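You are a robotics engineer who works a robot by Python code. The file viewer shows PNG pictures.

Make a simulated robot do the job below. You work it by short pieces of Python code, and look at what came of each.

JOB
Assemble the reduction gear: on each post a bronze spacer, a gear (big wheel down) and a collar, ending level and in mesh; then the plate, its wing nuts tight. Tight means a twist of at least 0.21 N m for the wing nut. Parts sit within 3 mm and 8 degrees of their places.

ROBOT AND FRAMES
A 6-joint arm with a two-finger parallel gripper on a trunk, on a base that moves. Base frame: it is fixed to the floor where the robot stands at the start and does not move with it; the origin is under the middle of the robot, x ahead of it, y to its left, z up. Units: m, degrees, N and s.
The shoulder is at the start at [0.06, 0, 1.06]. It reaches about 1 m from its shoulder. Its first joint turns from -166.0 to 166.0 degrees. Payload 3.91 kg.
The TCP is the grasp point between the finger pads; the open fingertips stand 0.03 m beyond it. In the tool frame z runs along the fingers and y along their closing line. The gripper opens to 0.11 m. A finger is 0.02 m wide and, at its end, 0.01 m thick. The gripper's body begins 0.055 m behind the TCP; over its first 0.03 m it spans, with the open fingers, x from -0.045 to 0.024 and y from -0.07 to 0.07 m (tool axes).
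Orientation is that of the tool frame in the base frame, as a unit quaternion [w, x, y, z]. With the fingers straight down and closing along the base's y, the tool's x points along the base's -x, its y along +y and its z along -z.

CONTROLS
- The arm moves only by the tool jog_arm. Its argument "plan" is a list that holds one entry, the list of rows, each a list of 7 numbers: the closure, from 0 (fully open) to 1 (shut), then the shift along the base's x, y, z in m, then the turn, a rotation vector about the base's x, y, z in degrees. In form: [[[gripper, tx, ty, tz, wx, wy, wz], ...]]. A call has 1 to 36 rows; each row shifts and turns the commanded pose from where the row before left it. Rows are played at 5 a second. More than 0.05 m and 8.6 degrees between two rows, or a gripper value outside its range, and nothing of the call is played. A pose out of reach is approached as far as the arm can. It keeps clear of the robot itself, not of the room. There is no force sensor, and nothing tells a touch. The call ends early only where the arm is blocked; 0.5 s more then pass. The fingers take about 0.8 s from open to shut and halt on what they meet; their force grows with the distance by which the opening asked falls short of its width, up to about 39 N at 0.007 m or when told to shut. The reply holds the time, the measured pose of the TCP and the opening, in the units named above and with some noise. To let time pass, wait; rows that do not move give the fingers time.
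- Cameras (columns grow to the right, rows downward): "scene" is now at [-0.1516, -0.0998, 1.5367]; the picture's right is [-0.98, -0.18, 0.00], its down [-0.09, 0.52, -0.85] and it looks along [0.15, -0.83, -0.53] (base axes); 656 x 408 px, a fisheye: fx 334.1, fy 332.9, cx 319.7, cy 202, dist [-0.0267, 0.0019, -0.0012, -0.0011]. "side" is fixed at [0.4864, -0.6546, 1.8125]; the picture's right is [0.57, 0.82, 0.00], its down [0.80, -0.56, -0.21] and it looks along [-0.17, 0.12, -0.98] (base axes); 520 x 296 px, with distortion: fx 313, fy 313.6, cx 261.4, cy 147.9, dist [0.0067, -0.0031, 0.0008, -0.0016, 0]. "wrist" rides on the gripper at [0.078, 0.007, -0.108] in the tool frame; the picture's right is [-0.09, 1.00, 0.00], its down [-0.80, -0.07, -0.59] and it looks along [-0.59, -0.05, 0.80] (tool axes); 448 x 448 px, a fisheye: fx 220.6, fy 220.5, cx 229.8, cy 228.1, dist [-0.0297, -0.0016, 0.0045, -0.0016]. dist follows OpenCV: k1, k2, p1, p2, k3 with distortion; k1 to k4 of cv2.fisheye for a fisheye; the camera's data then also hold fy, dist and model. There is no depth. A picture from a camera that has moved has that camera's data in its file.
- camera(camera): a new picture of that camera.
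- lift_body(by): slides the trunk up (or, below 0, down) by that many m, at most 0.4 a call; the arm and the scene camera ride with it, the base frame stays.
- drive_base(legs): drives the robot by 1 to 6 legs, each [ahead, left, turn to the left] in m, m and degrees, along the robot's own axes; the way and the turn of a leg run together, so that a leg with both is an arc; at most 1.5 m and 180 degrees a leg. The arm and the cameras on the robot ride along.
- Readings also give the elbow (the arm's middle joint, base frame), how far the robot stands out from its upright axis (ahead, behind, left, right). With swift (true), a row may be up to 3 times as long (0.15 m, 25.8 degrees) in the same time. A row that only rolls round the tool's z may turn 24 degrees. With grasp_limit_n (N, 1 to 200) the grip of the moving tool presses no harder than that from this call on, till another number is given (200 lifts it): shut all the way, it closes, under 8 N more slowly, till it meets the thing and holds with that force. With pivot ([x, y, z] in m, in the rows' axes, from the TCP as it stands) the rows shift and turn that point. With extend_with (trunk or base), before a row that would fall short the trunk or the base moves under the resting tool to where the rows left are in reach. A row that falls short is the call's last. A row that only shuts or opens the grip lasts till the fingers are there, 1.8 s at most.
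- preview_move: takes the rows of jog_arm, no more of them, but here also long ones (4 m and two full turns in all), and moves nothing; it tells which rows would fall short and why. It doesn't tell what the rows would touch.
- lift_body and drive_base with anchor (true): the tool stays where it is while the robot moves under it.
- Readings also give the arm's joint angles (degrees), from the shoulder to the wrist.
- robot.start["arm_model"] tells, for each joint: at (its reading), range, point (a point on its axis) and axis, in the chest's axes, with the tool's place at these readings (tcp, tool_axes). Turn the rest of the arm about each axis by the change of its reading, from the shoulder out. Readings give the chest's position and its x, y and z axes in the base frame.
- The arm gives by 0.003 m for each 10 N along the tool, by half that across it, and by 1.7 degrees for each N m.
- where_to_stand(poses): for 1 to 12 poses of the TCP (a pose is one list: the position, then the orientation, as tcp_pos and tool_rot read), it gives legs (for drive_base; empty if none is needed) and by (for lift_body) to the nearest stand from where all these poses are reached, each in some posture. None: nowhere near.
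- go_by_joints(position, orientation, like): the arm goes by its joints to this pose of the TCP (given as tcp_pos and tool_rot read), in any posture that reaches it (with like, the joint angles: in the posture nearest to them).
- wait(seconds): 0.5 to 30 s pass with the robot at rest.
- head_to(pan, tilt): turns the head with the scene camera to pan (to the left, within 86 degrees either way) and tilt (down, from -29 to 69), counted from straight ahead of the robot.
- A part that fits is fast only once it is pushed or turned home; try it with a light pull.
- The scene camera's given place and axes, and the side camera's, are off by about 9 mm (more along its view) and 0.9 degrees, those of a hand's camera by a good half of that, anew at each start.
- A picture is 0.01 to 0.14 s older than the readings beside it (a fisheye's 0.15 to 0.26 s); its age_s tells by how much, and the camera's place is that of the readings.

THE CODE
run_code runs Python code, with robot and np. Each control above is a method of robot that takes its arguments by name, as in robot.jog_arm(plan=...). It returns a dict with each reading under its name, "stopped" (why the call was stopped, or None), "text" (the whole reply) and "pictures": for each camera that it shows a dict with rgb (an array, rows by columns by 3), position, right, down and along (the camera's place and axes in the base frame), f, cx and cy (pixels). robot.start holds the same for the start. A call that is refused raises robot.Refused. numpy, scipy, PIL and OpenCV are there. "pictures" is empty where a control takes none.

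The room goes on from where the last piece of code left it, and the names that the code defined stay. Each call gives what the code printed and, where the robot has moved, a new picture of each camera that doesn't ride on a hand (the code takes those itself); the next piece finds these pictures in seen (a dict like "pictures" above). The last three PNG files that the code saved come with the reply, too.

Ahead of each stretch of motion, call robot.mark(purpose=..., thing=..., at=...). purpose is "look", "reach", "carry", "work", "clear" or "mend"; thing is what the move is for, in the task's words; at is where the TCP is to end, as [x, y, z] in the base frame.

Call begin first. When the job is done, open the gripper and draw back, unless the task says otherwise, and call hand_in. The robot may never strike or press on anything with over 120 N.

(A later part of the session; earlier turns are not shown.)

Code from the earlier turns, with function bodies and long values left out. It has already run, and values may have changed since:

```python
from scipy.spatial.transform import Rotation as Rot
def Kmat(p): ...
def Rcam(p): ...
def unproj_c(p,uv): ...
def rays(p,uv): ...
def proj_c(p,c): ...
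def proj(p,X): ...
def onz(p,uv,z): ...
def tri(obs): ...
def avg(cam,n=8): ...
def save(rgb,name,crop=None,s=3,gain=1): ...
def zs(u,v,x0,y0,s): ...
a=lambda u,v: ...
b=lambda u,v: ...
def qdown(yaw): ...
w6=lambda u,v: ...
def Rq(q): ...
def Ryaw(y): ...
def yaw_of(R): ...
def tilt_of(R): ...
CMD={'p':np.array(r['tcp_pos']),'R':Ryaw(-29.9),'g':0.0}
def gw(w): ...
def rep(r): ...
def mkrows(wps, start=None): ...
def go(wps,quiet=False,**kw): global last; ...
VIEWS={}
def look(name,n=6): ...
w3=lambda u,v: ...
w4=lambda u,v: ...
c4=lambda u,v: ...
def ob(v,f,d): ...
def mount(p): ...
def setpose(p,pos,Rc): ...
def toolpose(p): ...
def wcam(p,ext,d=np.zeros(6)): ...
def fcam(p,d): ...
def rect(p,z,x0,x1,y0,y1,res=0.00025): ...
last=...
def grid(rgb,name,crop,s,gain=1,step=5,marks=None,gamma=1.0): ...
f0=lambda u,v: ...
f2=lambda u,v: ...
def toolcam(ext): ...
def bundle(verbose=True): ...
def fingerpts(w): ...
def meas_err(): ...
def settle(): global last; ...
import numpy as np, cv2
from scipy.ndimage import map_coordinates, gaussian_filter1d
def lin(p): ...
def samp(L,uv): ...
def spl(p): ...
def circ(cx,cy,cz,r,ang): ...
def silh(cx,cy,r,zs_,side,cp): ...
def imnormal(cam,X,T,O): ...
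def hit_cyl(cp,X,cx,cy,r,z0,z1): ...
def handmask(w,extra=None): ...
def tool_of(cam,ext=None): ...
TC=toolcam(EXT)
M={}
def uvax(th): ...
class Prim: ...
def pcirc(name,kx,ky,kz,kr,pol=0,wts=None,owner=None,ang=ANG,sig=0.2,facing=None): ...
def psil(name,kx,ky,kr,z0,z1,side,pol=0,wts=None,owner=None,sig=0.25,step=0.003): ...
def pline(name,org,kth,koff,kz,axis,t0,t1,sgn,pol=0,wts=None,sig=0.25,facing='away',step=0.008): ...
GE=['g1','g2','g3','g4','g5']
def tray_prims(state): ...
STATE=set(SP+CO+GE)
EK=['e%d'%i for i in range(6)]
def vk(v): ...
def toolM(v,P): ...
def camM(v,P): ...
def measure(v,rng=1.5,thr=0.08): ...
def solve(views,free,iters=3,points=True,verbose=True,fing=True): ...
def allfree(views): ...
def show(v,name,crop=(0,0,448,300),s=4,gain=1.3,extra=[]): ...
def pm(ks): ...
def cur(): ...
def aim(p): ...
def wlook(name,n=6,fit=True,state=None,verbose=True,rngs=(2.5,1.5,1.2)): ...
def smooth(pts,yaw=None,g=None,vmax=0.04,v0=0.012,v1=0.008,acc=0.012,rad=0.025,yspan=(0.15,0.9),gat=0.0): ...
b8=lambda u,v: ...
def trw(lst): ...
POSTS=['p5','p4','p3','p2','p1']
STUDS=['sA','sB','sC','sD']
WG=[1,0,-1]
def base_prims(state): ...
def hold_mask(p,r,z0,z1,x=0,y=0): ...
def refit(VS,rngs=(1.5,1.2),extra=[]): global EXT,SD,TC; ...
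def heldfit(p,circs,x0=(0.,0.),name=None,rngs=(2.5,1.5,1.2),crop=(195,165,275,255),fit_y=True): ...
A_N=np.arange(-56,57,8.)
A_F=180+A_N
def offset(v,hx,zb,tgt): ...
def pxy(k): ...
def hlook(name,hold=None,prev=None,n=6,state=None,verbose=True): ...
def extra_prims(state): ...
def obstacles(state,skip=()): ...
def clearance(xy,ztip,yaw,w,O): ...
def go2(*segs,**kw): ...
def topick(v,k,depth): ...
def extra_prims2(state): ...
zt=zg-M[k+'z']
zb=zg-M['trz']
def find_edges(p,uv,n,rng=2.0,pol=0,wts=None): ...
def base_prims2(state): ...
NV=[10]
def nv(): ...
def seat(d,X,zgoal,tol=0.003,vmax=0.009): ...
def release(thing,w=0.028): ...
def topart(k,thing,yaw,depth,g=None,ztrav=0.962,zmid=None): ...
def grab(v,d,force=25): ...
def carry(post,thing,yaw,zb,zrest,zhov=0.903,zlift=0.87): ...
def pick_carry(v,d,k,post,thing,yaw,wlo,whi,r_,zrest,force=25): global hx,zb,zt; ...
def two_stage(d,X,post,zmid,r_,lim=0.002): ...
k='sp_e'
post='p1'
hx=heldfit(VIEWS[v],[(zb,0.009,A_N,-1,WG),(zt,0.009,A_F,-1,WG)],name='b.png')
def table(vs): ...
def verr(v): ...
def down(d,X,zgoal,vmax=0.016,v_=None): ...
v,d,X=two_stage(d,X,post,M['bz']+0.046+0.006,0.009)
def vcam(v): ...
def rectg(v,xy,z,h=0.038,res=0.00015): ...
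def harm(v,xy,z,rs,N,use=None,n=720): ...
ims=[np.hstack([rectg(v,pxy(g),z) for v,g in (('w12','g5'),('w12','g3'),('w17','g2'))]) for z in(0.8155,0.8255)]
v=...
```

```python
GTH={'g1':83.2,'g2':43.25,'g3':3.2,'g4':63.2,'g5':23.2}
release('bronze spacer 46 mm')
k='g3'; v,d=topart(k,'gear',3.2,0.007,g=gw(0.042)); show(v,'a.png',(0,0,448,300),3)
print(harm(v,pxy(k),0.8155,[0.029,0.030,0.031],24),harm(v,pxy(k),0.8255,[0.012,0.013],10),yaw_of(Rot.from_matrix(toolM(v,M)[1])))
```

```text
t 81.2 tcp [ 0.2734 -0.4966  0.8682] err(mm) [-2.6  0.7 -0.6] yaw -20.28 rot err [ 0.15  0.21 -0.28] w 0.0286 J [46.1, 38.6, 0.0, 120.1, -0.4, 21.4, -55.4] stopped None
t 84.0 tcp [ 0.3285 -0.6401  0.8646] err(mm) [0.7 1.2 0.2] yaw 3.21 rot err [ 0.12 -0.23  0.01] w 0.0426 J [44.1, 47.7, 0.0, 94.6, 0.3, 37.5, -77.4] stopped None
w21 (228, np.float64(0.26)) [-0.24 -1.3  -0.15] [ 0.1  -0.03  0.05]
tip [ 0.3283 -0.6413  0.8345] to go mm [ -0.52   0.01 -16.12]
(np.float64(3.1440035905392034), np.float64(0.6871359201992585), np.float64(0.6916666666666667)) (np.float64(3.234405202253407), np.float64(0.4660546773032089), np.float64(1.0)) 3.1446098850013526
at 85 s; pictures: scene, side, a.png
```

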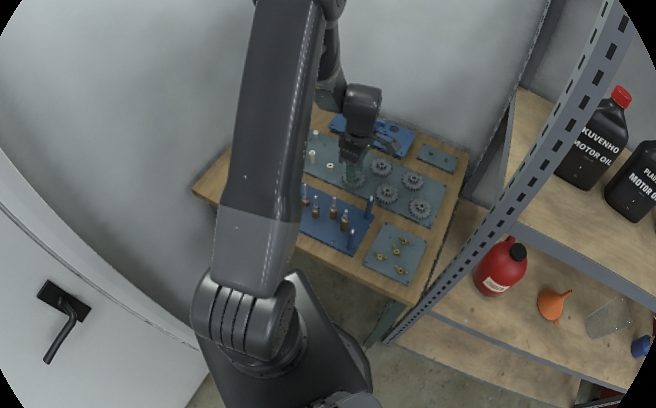

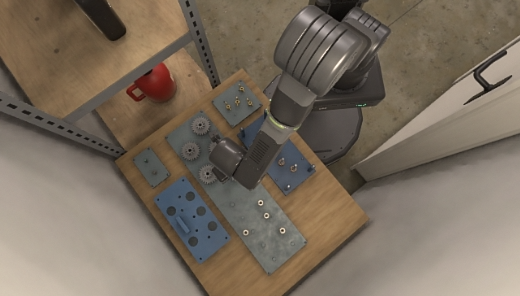

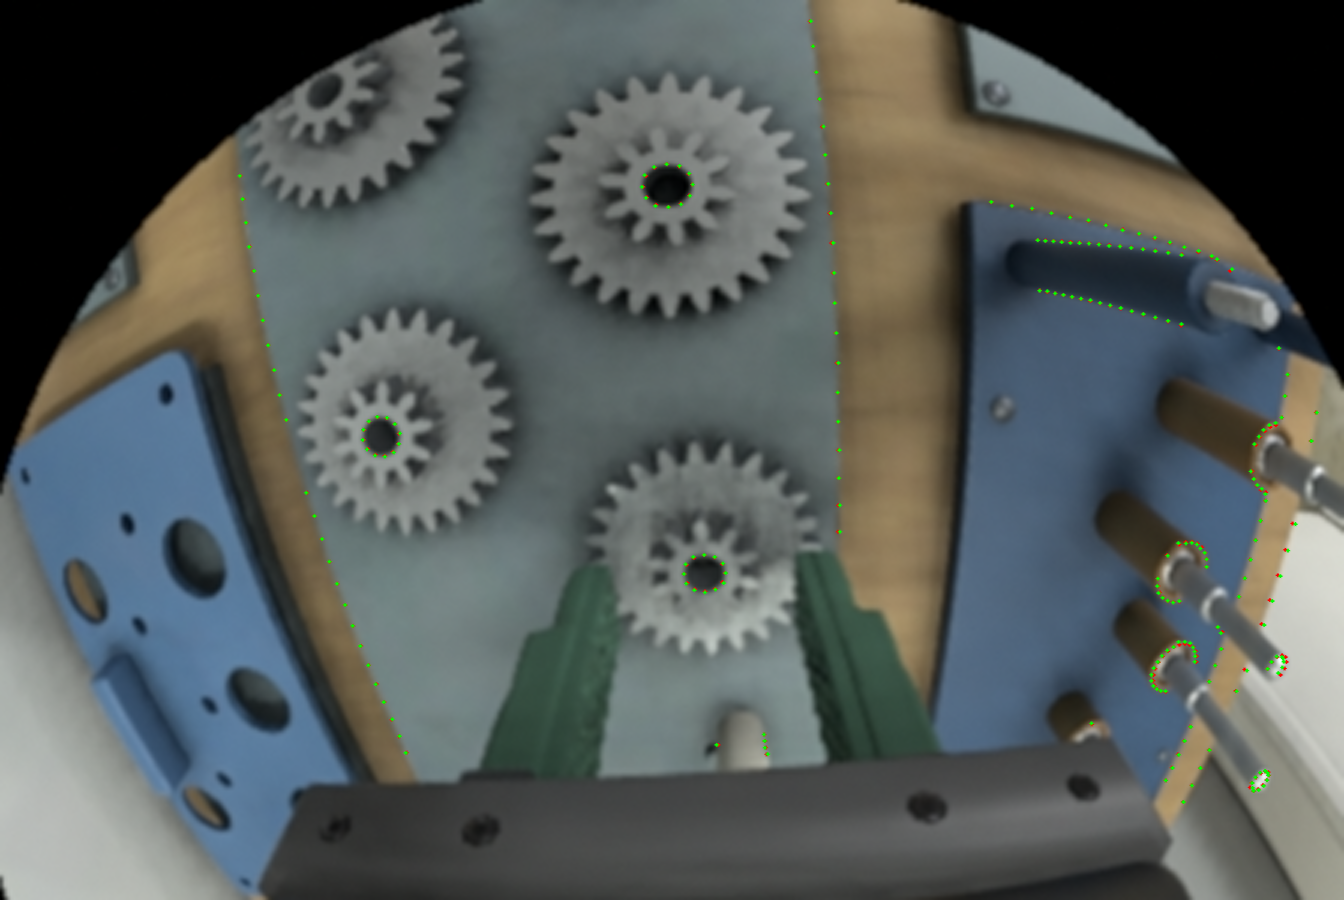

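```python
def carry(post,thing,yaw,zb,zrest,zhov=0.900,zlift=0.87,zt_=0.925):
    q=pxy(post); p=CMD['p']; robot.mark(purpose='carry',thing=thing,at=[*q,zrest+zb])
    f=np.clip((-0.60-p[1])/(q[1]-p[1]),0.3,0.8); mid=p[:2]+(q-p[:2])*f
    W=smooth([[p[0],p[1],zlift+zb],[mid[0],mid[1],zt_+zb],[q[0],q[1],zt_+zb],[q[0],q[1],zhov+zb]],yaw=yaw,v0=0.008,yspan=(0.2,0.95))
    go(W); settle()
def gear_carry(v,d,k,post,yaw):
    global zt,zb
    zg=grab(v,d+[0,0,-0.0005],200); STATE.discard(k); zt=zg-M[k+'z']; zb=zg-M['trz']; print('zt,zb',zt,zb,last['width'])
    assert 0.025<last['width']<0.031
    i=POSTS.index(post); q=pxy(post); p=CMD['p']; robot.mark(purpose='carry',thing='gear',at=[*q,M['bz']+0.010+0.009*i+zb])
    y1=min(-0.625,p[1]+0.02); f=(y1-p[1])/(q[1]-p[1]); mid=p[:2]+(q-p[:2])*f
    W=smooth([[p[0],p[1],0.885+zb],[mid[0],mid[1],0.922+zb],[q[0],q[1],0.922+zb],[q[0],q[1],0.902+zb]],yaw=yaw,v0=0.008,yspan=(0.25,0.95),rad=0.02)
    go(W); settle()
    v=nv(); hlook(v,(0.033,zt-.001,zb+.001)); return v
post='p5'; v=gear_carry(v,d,k,post,3.2)
show(v,'a.png',(60,0,400,270),5)
```

```text
t 86.4 tcp [ 0.3281 -0.6422  0.8469] err(mm) [ 0.9 -0.9 -0.9] yaw 3.09 rot err [ 0.01 -0.23 -0.11] w 0.0272 J [44.1, 49.9, 0.0, 94.5, 0.2, 35.5, -77.3] stopped None
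zt,zb 0.022499651649273256 0.04116333582244558 0.0272
t 89.0 tcp [ 0.4291 -0.4894  0.9432] err(mm) [ 0.8 -0.8  0. ] yaw 3.09 rot err [ 0.11  0.12 -0.11] w 0.0272 J [21.5, 28.8, 0.0, 112.5, -0.1, 38.8, -54.5] stopped None
w22 (533, np.float64(0.26)) [-0.24 -0.68  0.42] [0.08 0.04 0.06]
at 89 s; pictures: scene, side, a.png
```

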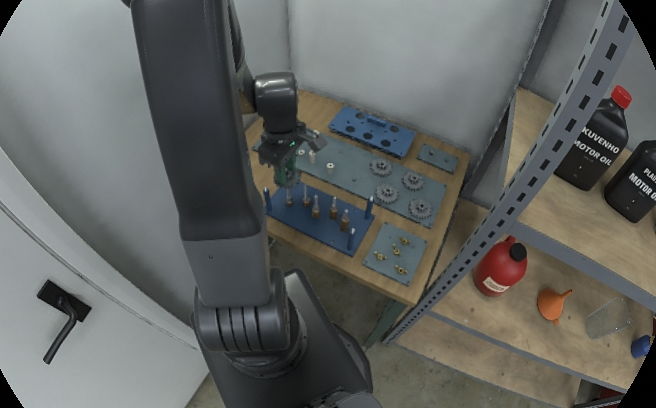

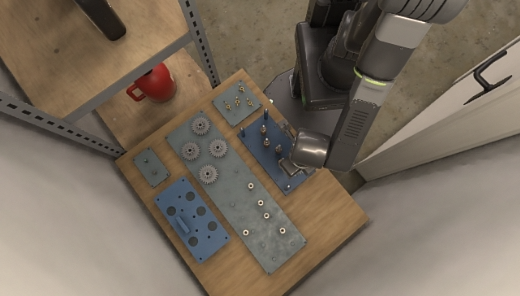

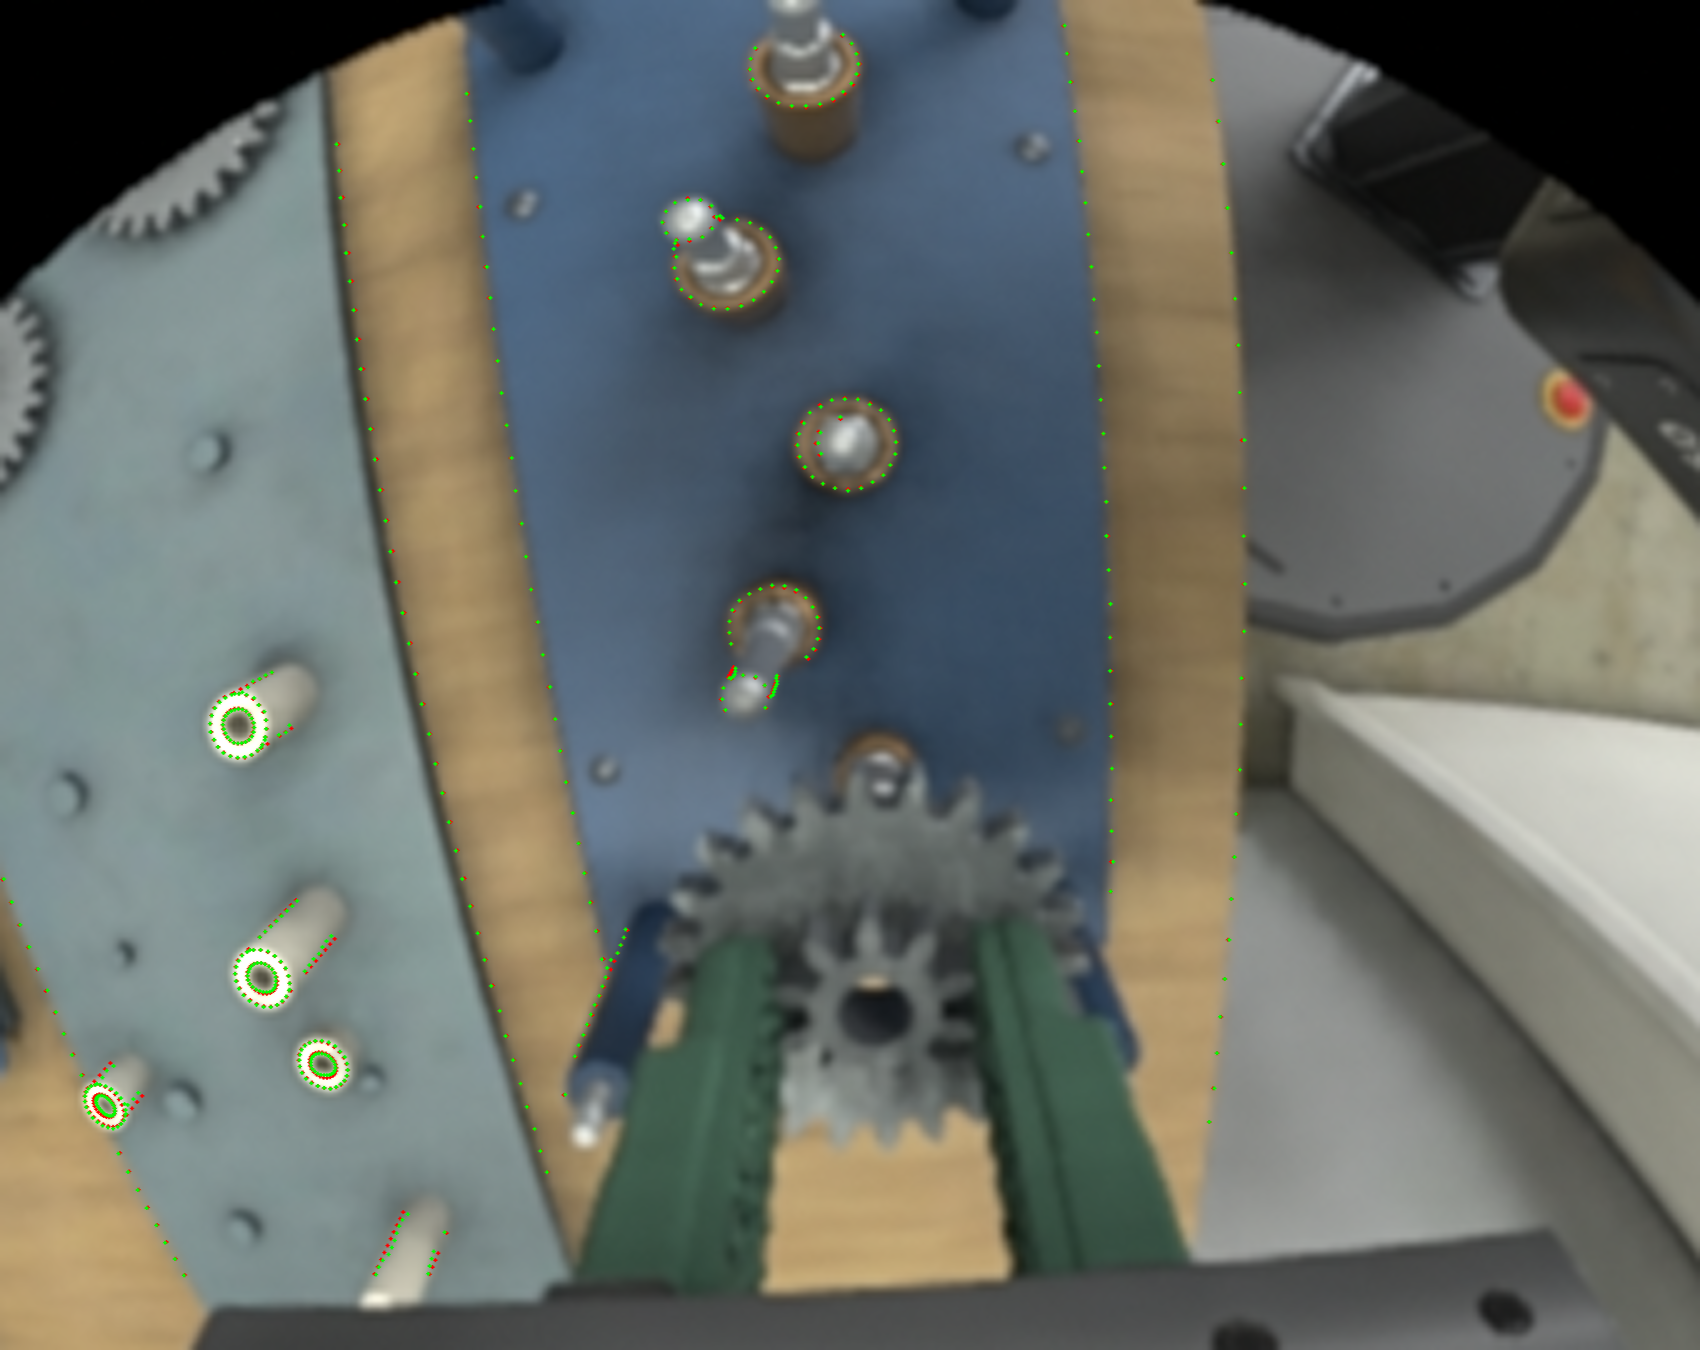

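```python
A_G=np.arange(50,311,10.)
def gheld(v,name=None):
    return heldfit(VIEWS[v],[(zt,0.00505,A_G,+1,None)],name=name,crop=(185,150,285,240))
hx=gheld(v,'b.png'); d,X=offset(v,hx,zb,pxy(post))
def gear_outline(x,y,zw0,zw1,zp,th,sgn=1):
    o=[]
    for z in (zw0,zw1):
        a_=np.radians(th+15*np.arange(24))*sgn; o.append(np.c_[x+0.0322*np.cos(a_),y+0.0322*np.sin(a_),np.full(24,z)])
    a_=np.radians(th+36*np.arange(10))*sgn; o.append(np.c_[x+0.0147*np.cos(a_),y+0.0147*np.sin(a_),np.full(10,zp)])
    return o
o=gear_outline(hx[0],hx[1],zb,zb-0.0085,zt,0)
grid(VIEWS[v]['rgb'],'a.png',(180,145,290,240),14,1.5,marks=[(proj(TC,o[0]),(255,255,0)),(proj(TC,o[1]),(255,0,0)),(proj(TC,o[2]),(0,255,0))]);
```

```text
held xy mm [-0.08 -0.05] dr [0.39] n [27]
part bottom [ 0.4287 -0.4902  0.9028] to go mm [-0.45  1.52] tilt [ 0.07  0.15 -0.  ]
at 89 s; pictures: b.png, a.png
```

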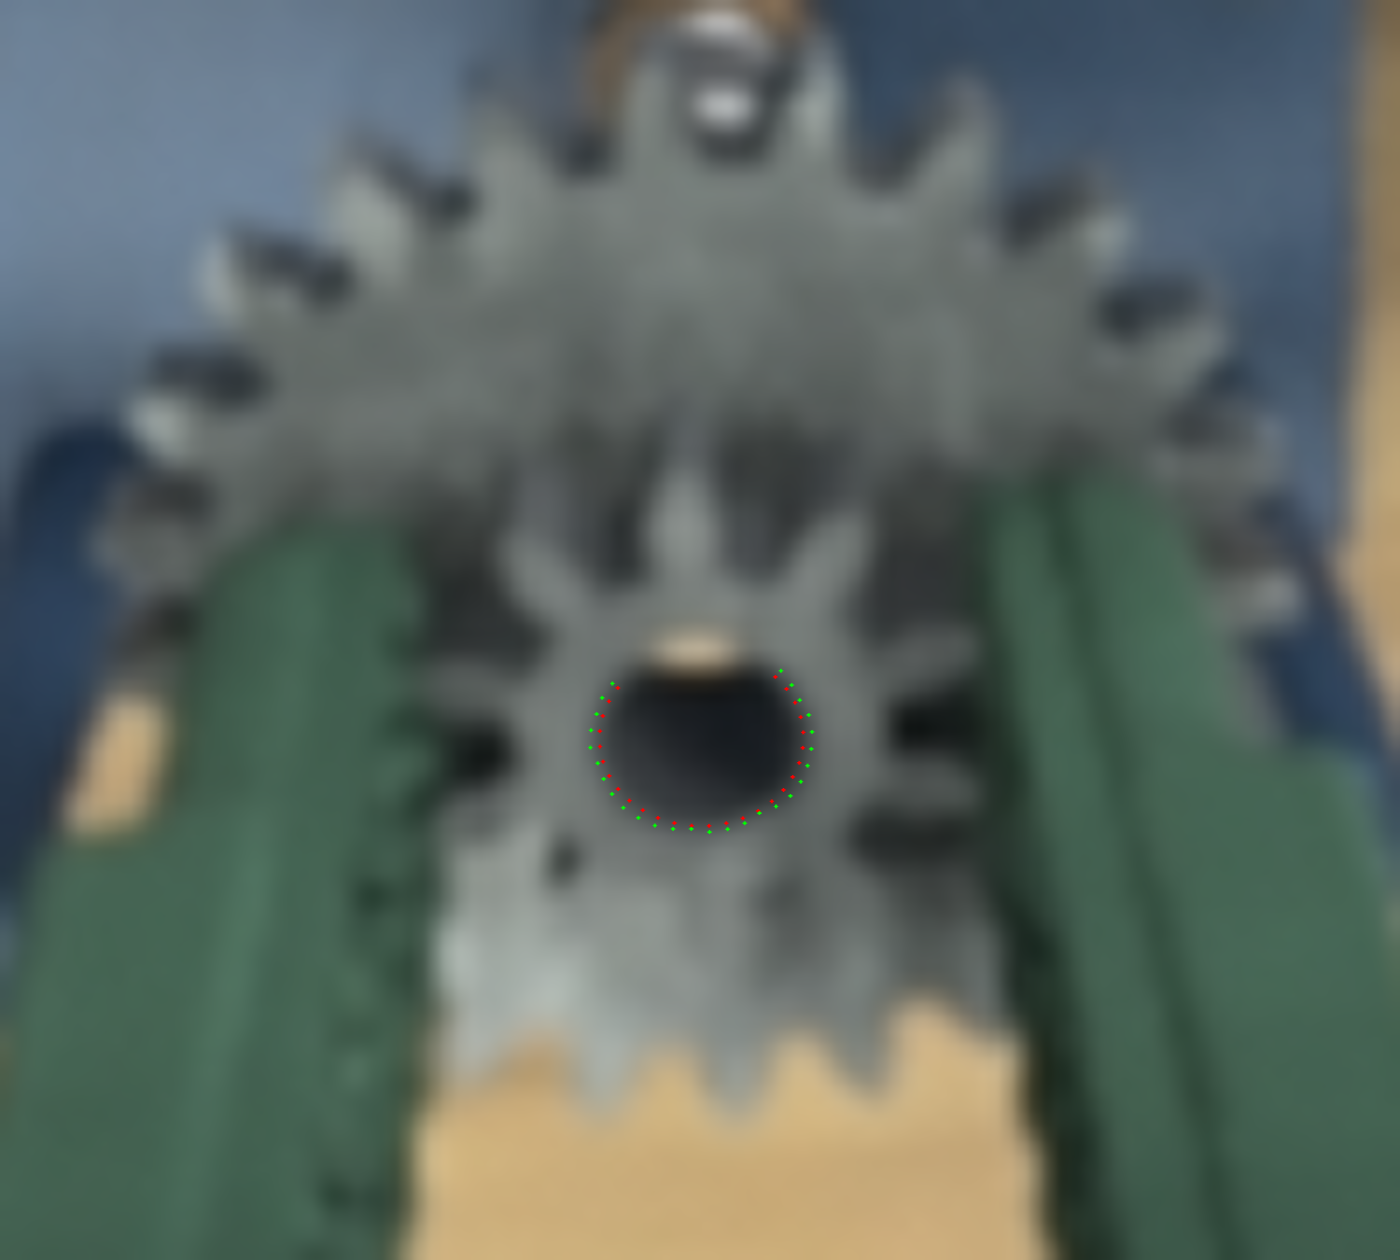

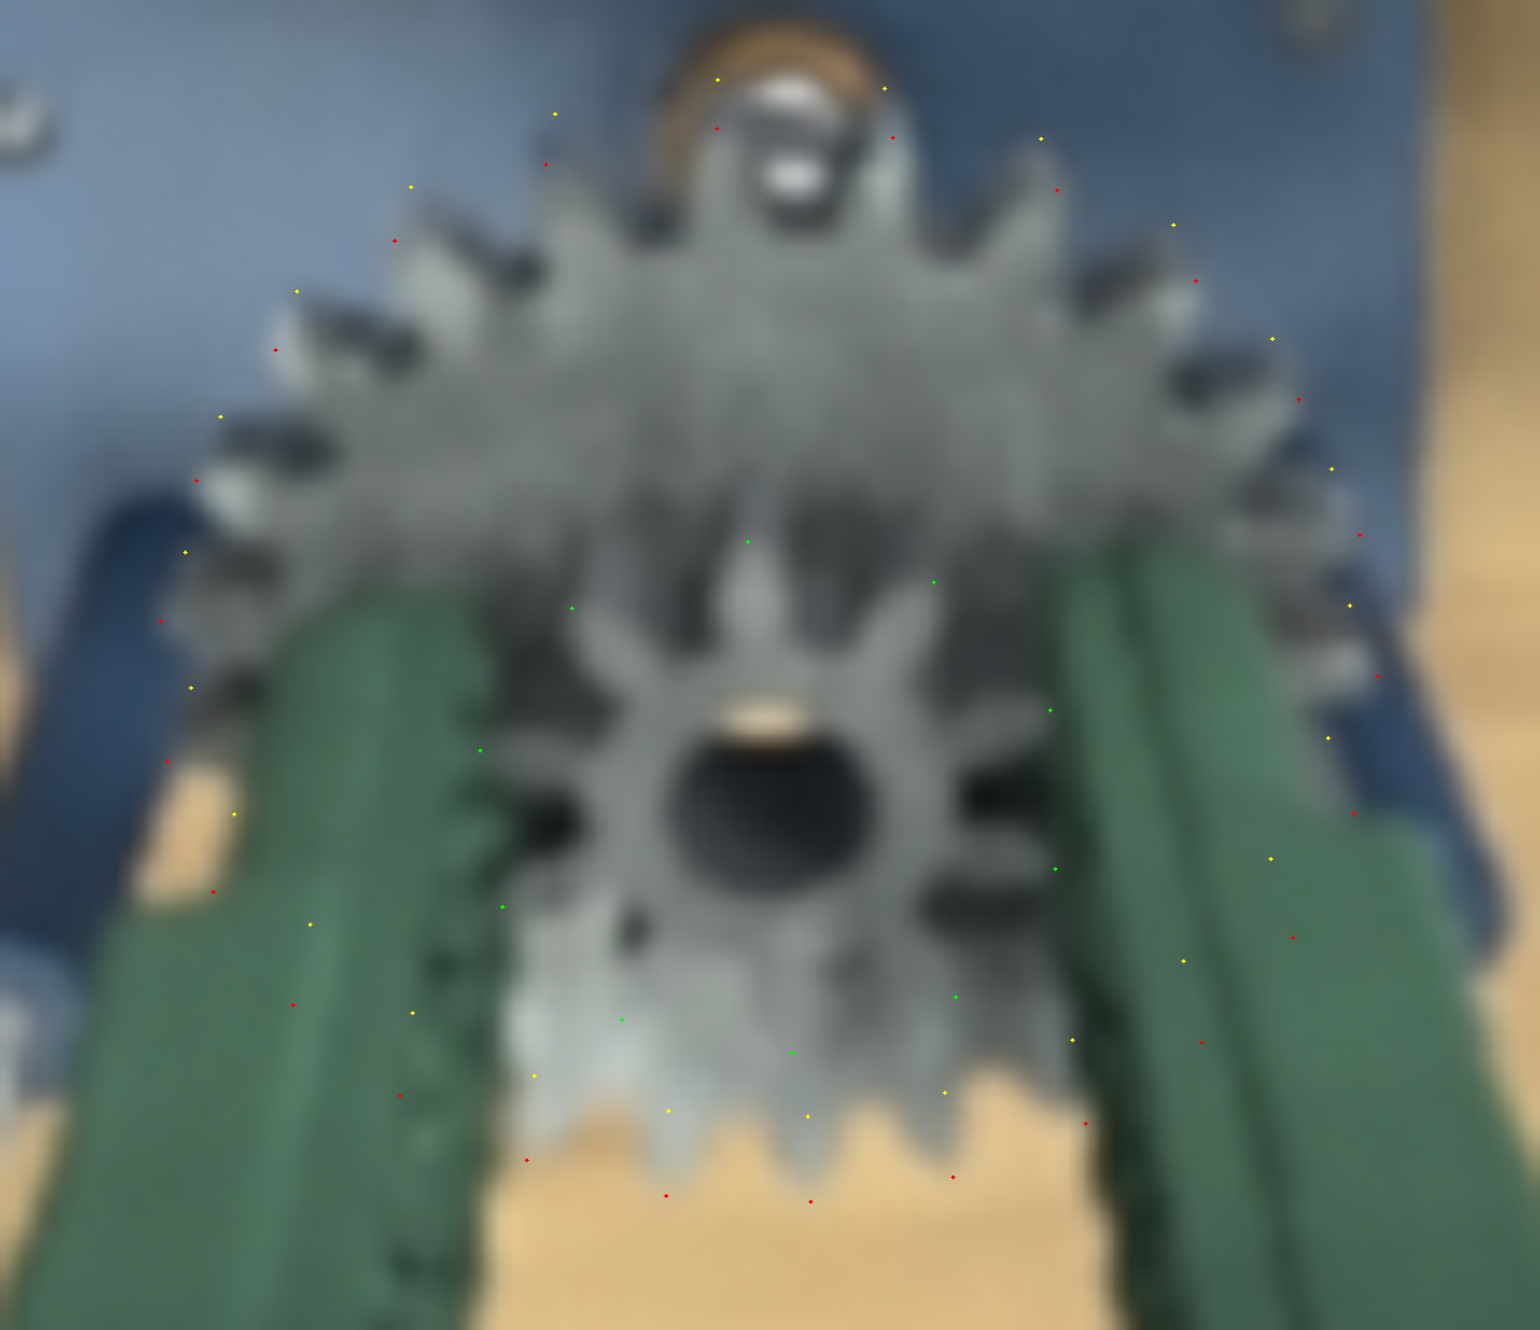

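```python
h=M['bz']+0.010
v,d,X=two_stage(d,X,post,h+0.022,0.033); show(v,'a.png',(60,0,400,270),5); gheld(v)
```

```text
t 91.1 tcp [ 0.4268 -0.4882  0.8795] err(mm) [-1.3 -0.2 -1.5] yaw 3.09 rot err [-0.    0.11 -0.11] w 0.0272 J [21.6, 38.2, 0.0, 114.7, -0.1, 27.1, -54.5] stopped None
w23 (464, np.float64(0.26)) [ 0.29 -0.13  0.78] [0.09 0.08 0.06]
part bottom [ 0.427  -0.4881  0.8393] to go mm [ 1.24 -0.53] tilt [ 0.08  0.19 -0.  ]
held xy mm [0.56 0.21] dr [-0.09] n [18]
at 92 s; pictures: scene, side, a.png
```

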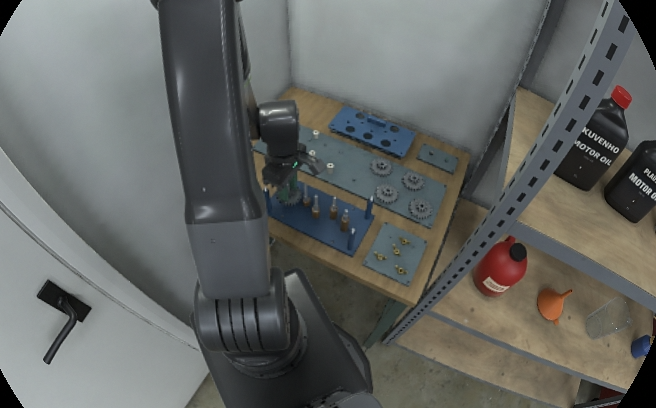

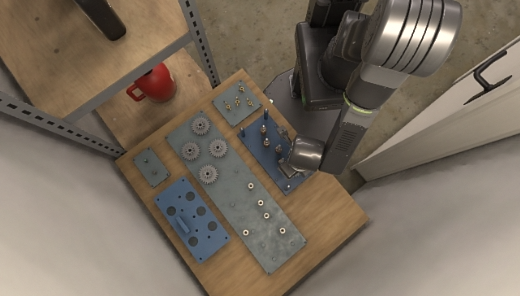

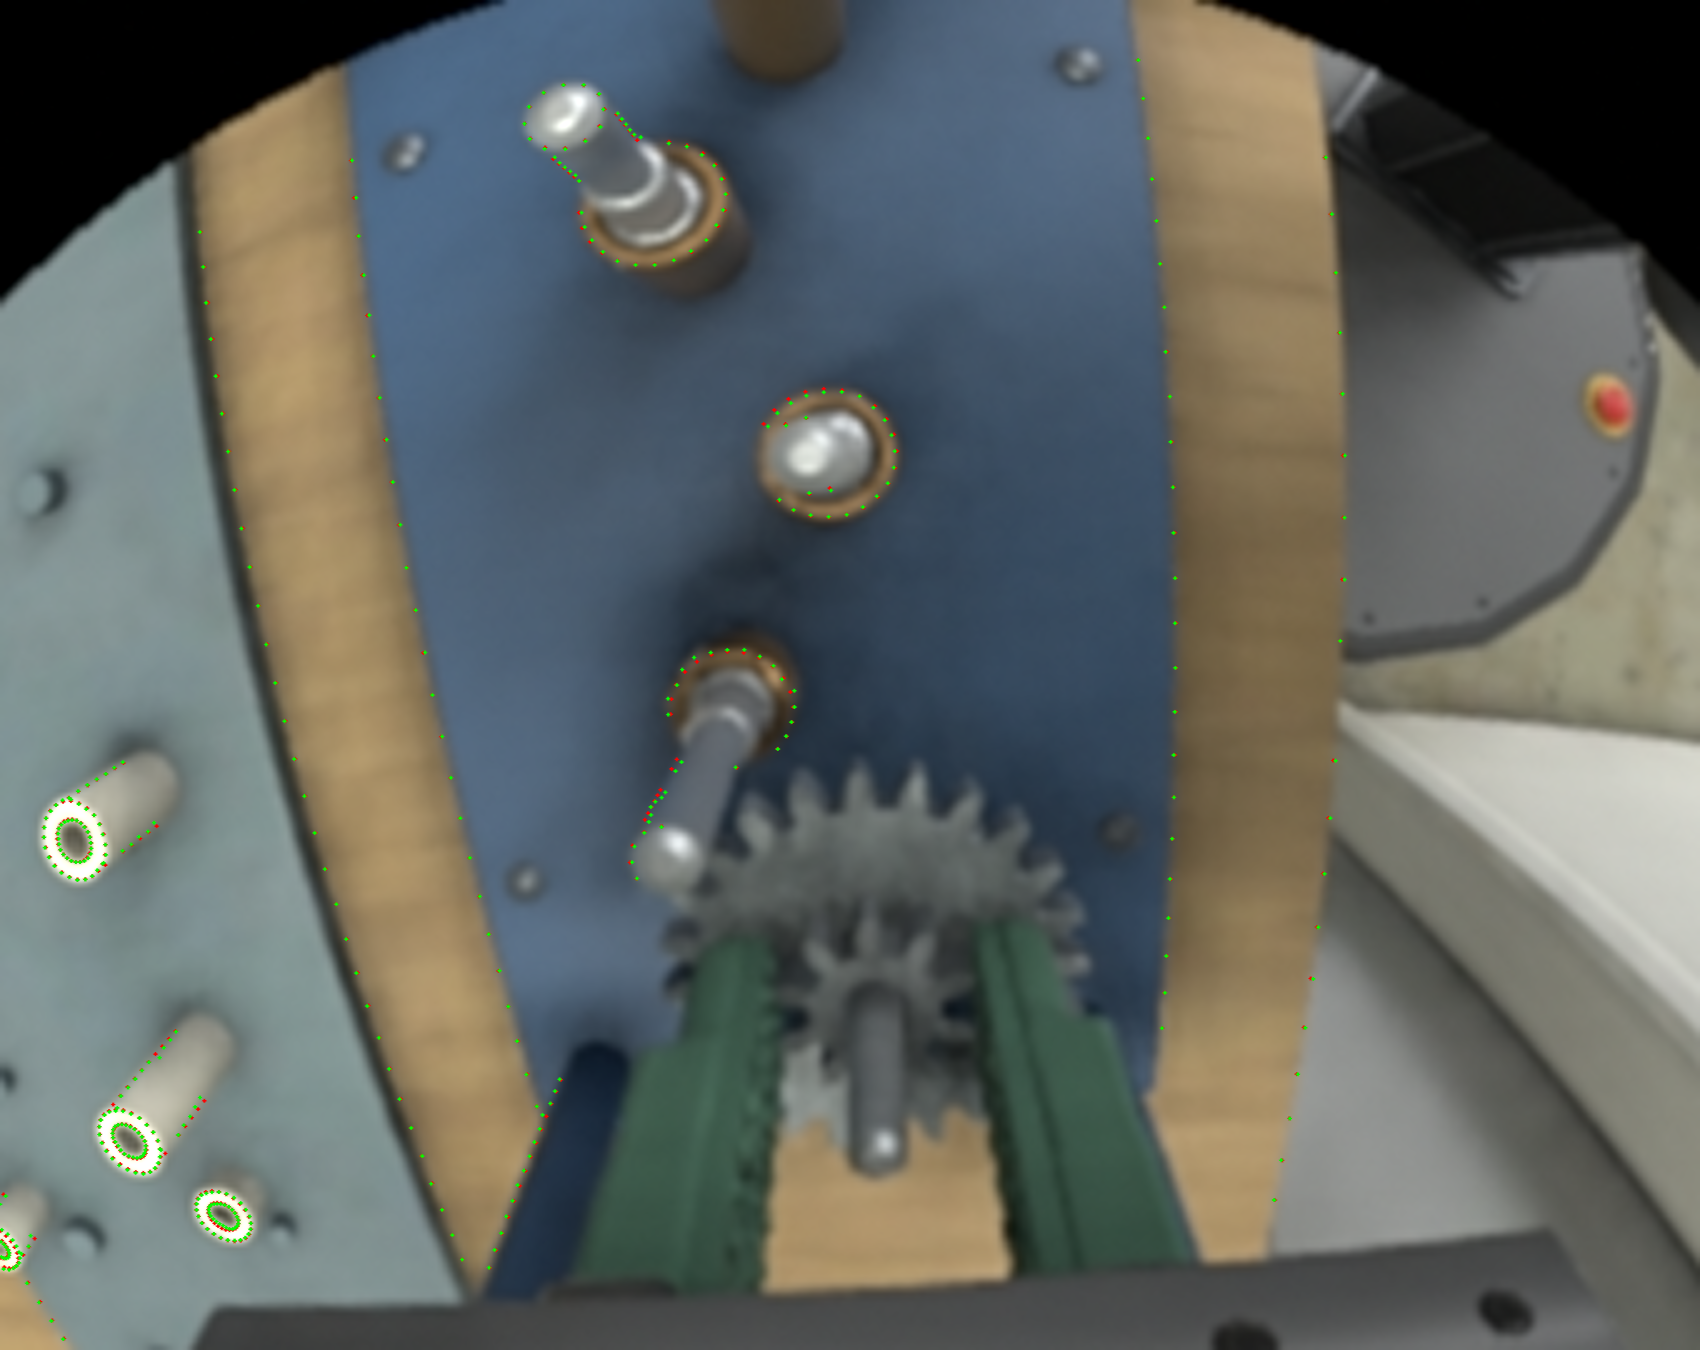

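```python
def final(d,X,zgoal,vmax=0.006,dyaw=0.):
    e=verr('w%d'%NV[0]); dz=zgoal-X[2]; rho=np.exp(-abs(dz)/0.07); p=CMD['p']+[d[0],d[1],0]
    R=Rot.from_euler('z',dyaw,degrees=True)*CMD['R']
    return go([(p+[0,0,-0.001],R,None),(p+[0,0,-0.004],None,None),(p+[0,0,dz+0.002]+(1-rho)*e,None,None,vmax),(p+[0,0,dz]+(1-rho)*e,None,None)])
r=final(d,X,h+0.0003); rep(settle())
v=nv(); hlook(v,(0.033,zt-.001,zb+.001)); d,X=offset(v,hx,zb,pxy(post)); print('above seat mm',(X[2]-h)*1e3); show(v,'a.png',(60,0,400,270),5)
```

```text
t 93.2 tcp [ 0.4289 -0.4891  0.8598] err(mm) [-0.2 -0.5 -0.2] yaw 3.09 rot err [ 0.11  0.23 -0.11] w 0.0272 J [21.3, 41.7, 0.0, 114.5, -0.3, 24.0, -54.0] stopped None
t 93.7 tcp [ 0.4289 -0.4891  0.8598] err(mm) [-0.2 -0.5 -0.2] yaw 3.09 rot err [ 0.11  0.23 -0.11] w 0.0272 J [21.3, 41.7, 0.0, 114.5, -0.3, 24.0, -54.0] stopped None
w24 (429, np.float64(0.27)) [-0.05  0.49 -0.09] [ 0.06  0.15 -0.02]
part bottom [ 0.4287 -0.4885  0.8185] to go mm [-0.37 -0.11] tilt [ 0.17  0.39 -0.  ]
above seat mm 0.38421738220140167
at 94 s; pictures: scene, side, a.png
```

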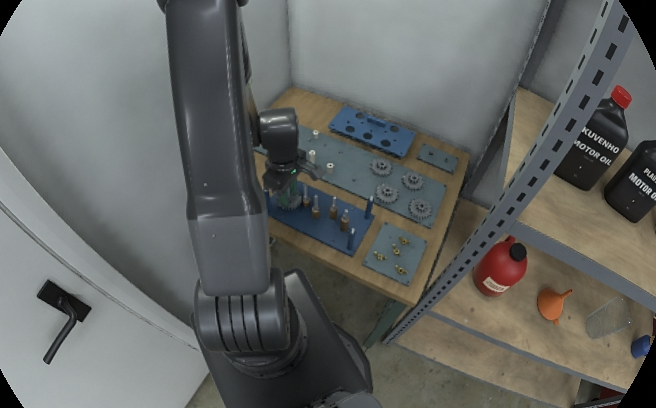

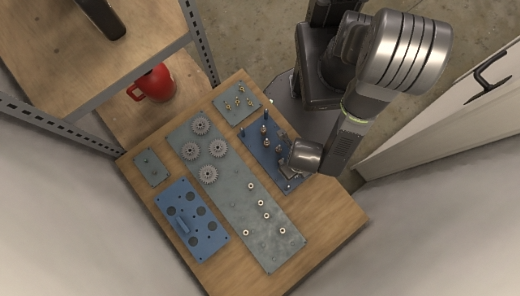

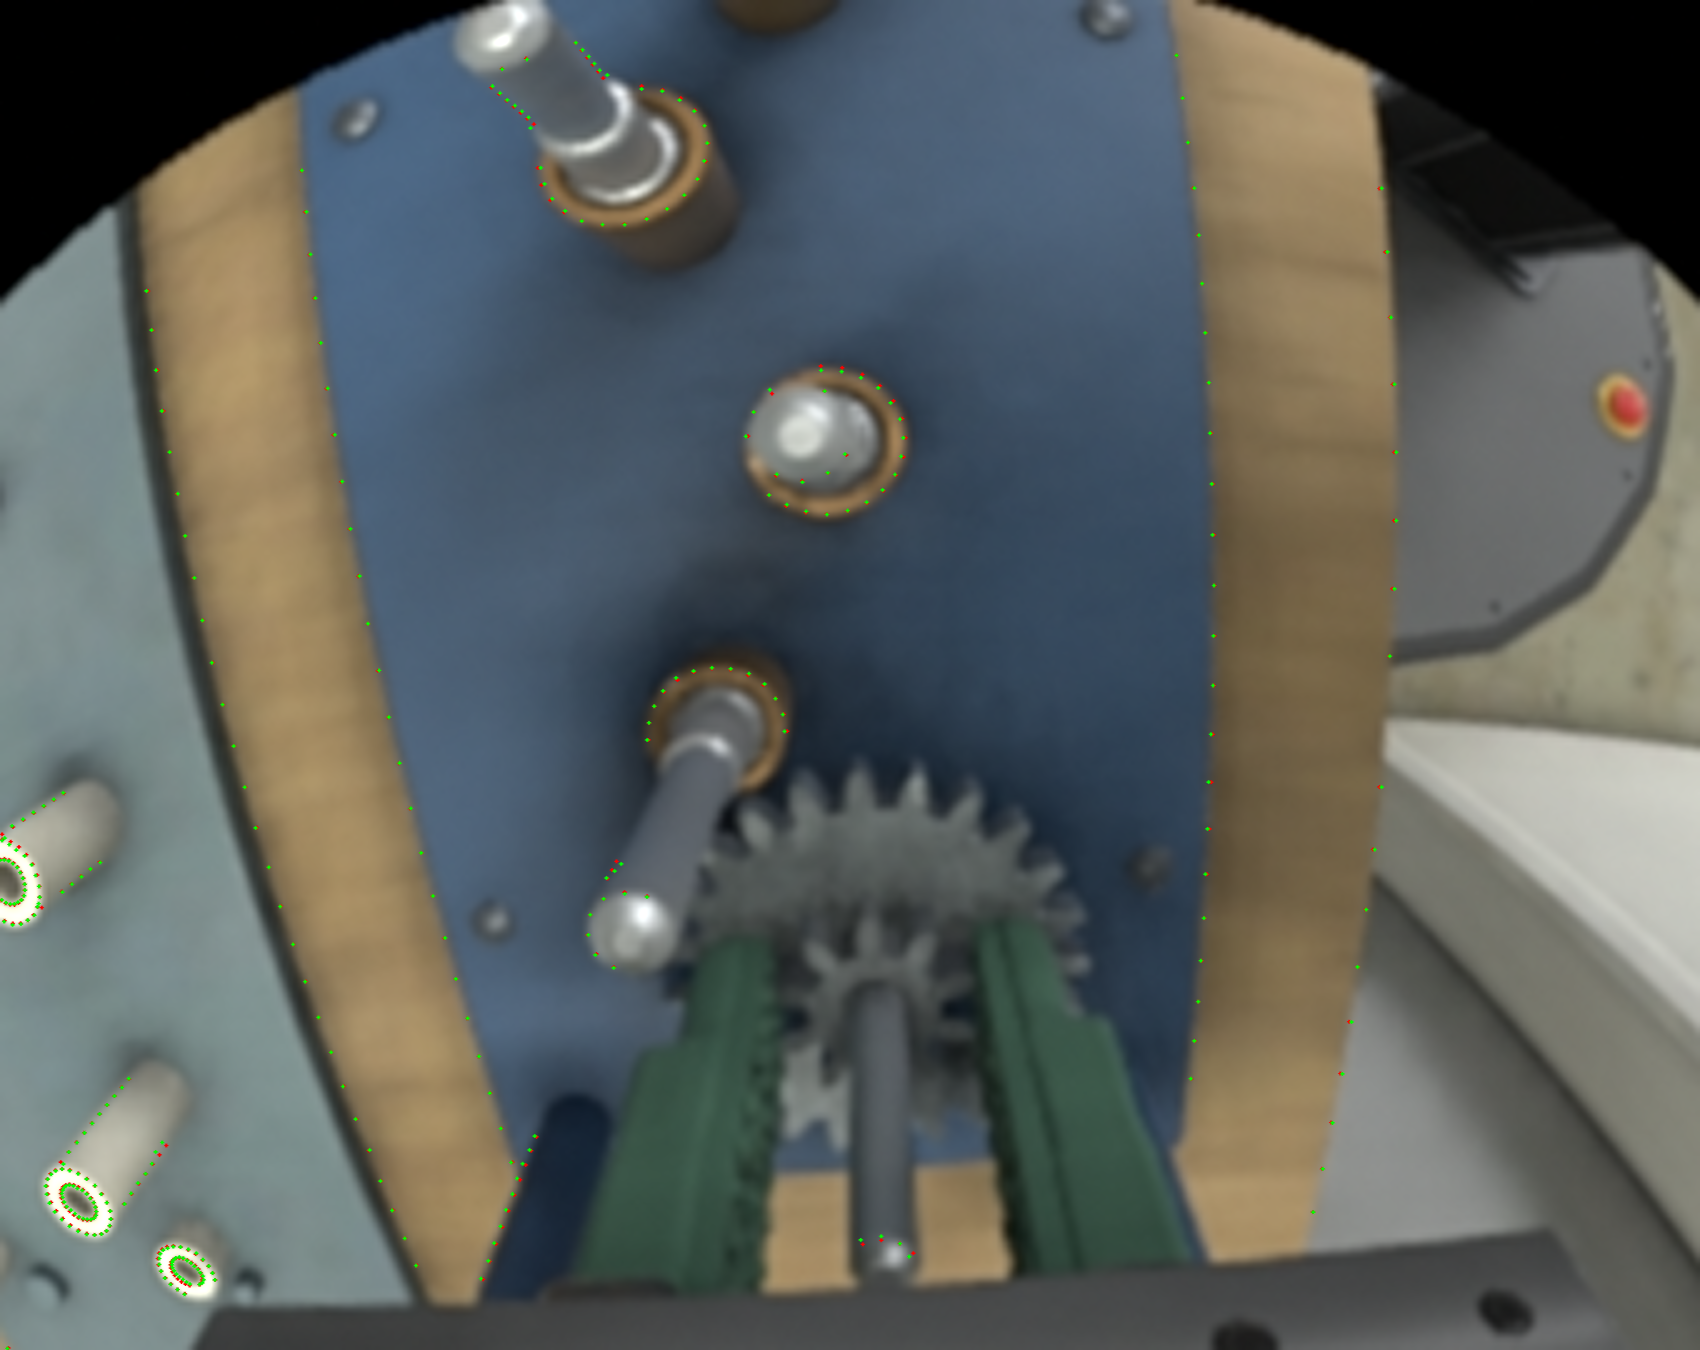

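```python
release('gear',0.040); STATE.add('Gp5')
def gphase(v,post):
    i=POSTS.index(post); h=M['bz']+0.010+0.009*i
    return np.round(harm(v,pxy(post),h+0.0085,[0.029,0.030,0.031],24),2),np.round(harm(v,pxy(post),h+0.0187,[0.012,0.013],10),2)
v=nv(); hlook(v); print(gphase(v,'p5'))
PTH={'p5':3.1}
def meshth(A,B):
    dv=pxy(B)-pxy(A); phi=np.degrees(np.arctan2(dv[1],dv[0])); a_=(PTH[A]-phi+18)%36-18
    return (phi+180-a_*10/24+7.5)%15
def placeyaw(k,ypick,A,B,near=0):
    y=meshth(A,B)-GTH[k]+ypick; return (y-near+7.5)%15-7.5+near
k='g5'; ypick=-12.8; print('place yaw',placeyaw(k,ypick,'p5','p4'))
v,d=topart(k,'gear',ypick,0.007,g=gw(0.042)); show(v,'a.png',(0,0,448,300),3)
print(harm(v,pxy(k),0.8155,[0.029,0.030,0.031],24),harm(v,pxy(k),0.8255,[0.012,0.013],10),yaw_of(Rot.from_matrix(toolM(v,M)[1])))
```

```text
t 95.3 tcp [ 0.4284 -0.489   0.8601] err(mm) [-0.7 -0.4  0.1] yaw 3.09 rot err [ 0.22  0.24 -0.11] w 0.0401 J [21.4, 41.6, 0.0, 114.5, -0.3, 24.1, -54.2] stopped None
w25 (425, np.float64(0.28)) [ 1.34  0.11 -0.31] [ 0.03  0.14 -0.03]
(array([2.82, 0.55, 0.59]), array([3.62, 0.43, 1.  ]))
place yaw -5.035377164542275
t 98.6 tcp [ 0.2841 -0.7177  0.8632] err(mm) [-0.1  2.  -1.3] yaw -12.52 rot err [0.03 0.23 0.28] w 0.0425 J [50.9, 53.4, 0.0, 81.1, -0.2, 45.5, -68.0] stopped None
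w26 (175, np.float64(0.22)) [-0.92 -0.33  0.03] [ 0.05 -0.07 -0.12]
tip [ 0.2826 -0.7183  0.8332] to go mm [  1.66  -1.37 -14.73]
(np.float64(8.072683052867998), np.float64(0.6740520338657268), np.float64(0.6597222222222222)) (np.float64(22.99835488040375), np.float64(0.4607345745634366), np.float64(1.0)) -12.633551746298744
at 99 s; pictures: scene, side, a.png
```

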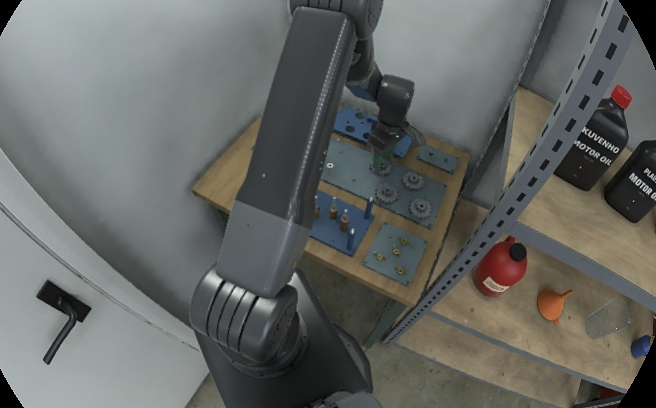

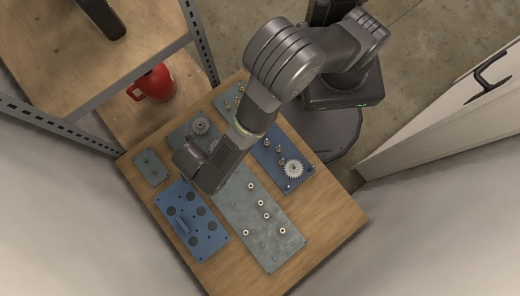

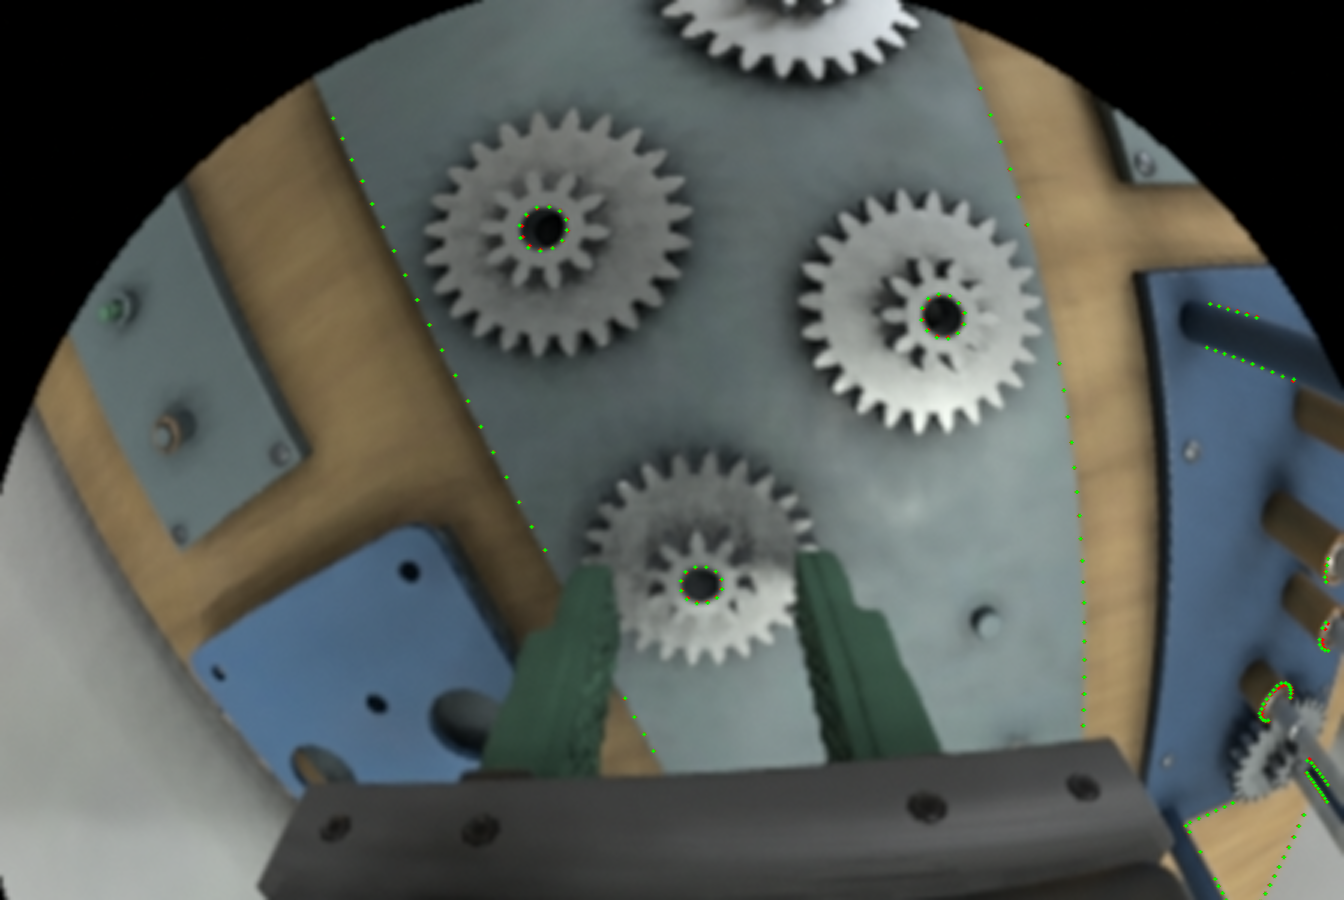

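```python
PTH['p5']=3.0
post='p4'; v=gear_carry(v,d,k,post,placeyaw(k,ypick,'p5',post))
hx=gheld(v); d,X=offset(v,hx,zb,pxy(post))
def gshow(v,name,th=0,prev=None,crop=(170,140,300,262),s=12):
    o=gear_outline(hx[0],hx[1],zb,zb-0.0085,zt,th,-1); mk=[(proj(TC,o[0]),(255,255,0)),(proj(TC,o[1]),(255,0,0)),(proj(TC,o[2]),(0,255,0))]
    if prev:
        h=M['bz']+0.010+0.009*POSTS.index(prev); o=gear_outline(*pxy(prev),h,h+0.0085,h+0.0187,PTH[prev]); c=camM(v,M); mk+=[(proj(c,o[1]),(255,0,255)),(proj(c,o[2]),(0,255,255))]
    grid(VIEWS[v]['rgb'],name,crop,s,1.5,marks=mk)
def heldphase(v):
    p=VIEWS[v]; out=[]
    for z,rs,N,arcs in ((zb-0.0085,[.029,.030,.031],24,[(-60,60)]),(zt,[.012,.013],10,[(-90,90)])):
        a_=np.radians(np.concatenate([np.arange(a0,a1,0.5) for a0,a1 in arcs]))
        I=np.mean([np.log(np.maximum(samp(spl(p),proj(TC,circ(hx[0],hx[1],z,r_,a_)[0]))[:,0],0.002)+0.01) for r_ in rs],0)
        I=I-gaussian_filter1d(I,360/N*1.6); F=(I*np.exp(1j*N*a_)).mean()*2; out+=[-np.degrees(np.angle(F))/N,abs(F)]
    return np.round(out,2)
print(heldphase(v),(GTH[k]-ypick+7.5)%15-7.5, 'yaw',yaw_of(Rot.from_matrix(toolM(v,M)[1])),'want',meshth('p5',post))
gshow(v,'a.png',GTH[k]-ypick,'p5'); show(v,'b.png',(60,0,400,270),4)
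```

```text
t 100.9 tcp [ 0.2848 -0.7201  0.8485] err(mm) [-1.1  1.  -0.8] yaw -12.52 rot err [0.04 0.34 0.28] w 0.0272 J [50.8, 55.1, 0.0, 80.5, -0.2, 44.4, -67.9] stopped None
zt,zb 0.022499859115607035 0.04124374300238809 0.0272
t 103.8 tcp [ 0.392  -0.5061  0.9399] err(mm) [ 1.2  2.6 -3.3] yaw -5.16 rot err [ 0.    0.11 -0.16] w 0.0272 J [28.2, 29.1, 0.0, 112.8, -0.2, 38.2, -52.7] stopped None
w27 (542, np.float64(0.22)) [-1.18 -0.3   0.69] [ 0.03  0.05 -0.05]
held xy mm [ 1.16 -0.02] dr [0.27] n [27]
part bottom [ 0.3894 -0.5067  0.8994] to go mm [ 1.3  -1.97] tilt [ 0.04  0.16 -0.  ]
[ 6.15  0.44 -0.37  0.58] 6.0 yaw -5.20853633541539 want 1.006289502124389
at 104 s; pictures: scene, side, a.png, b.png
```

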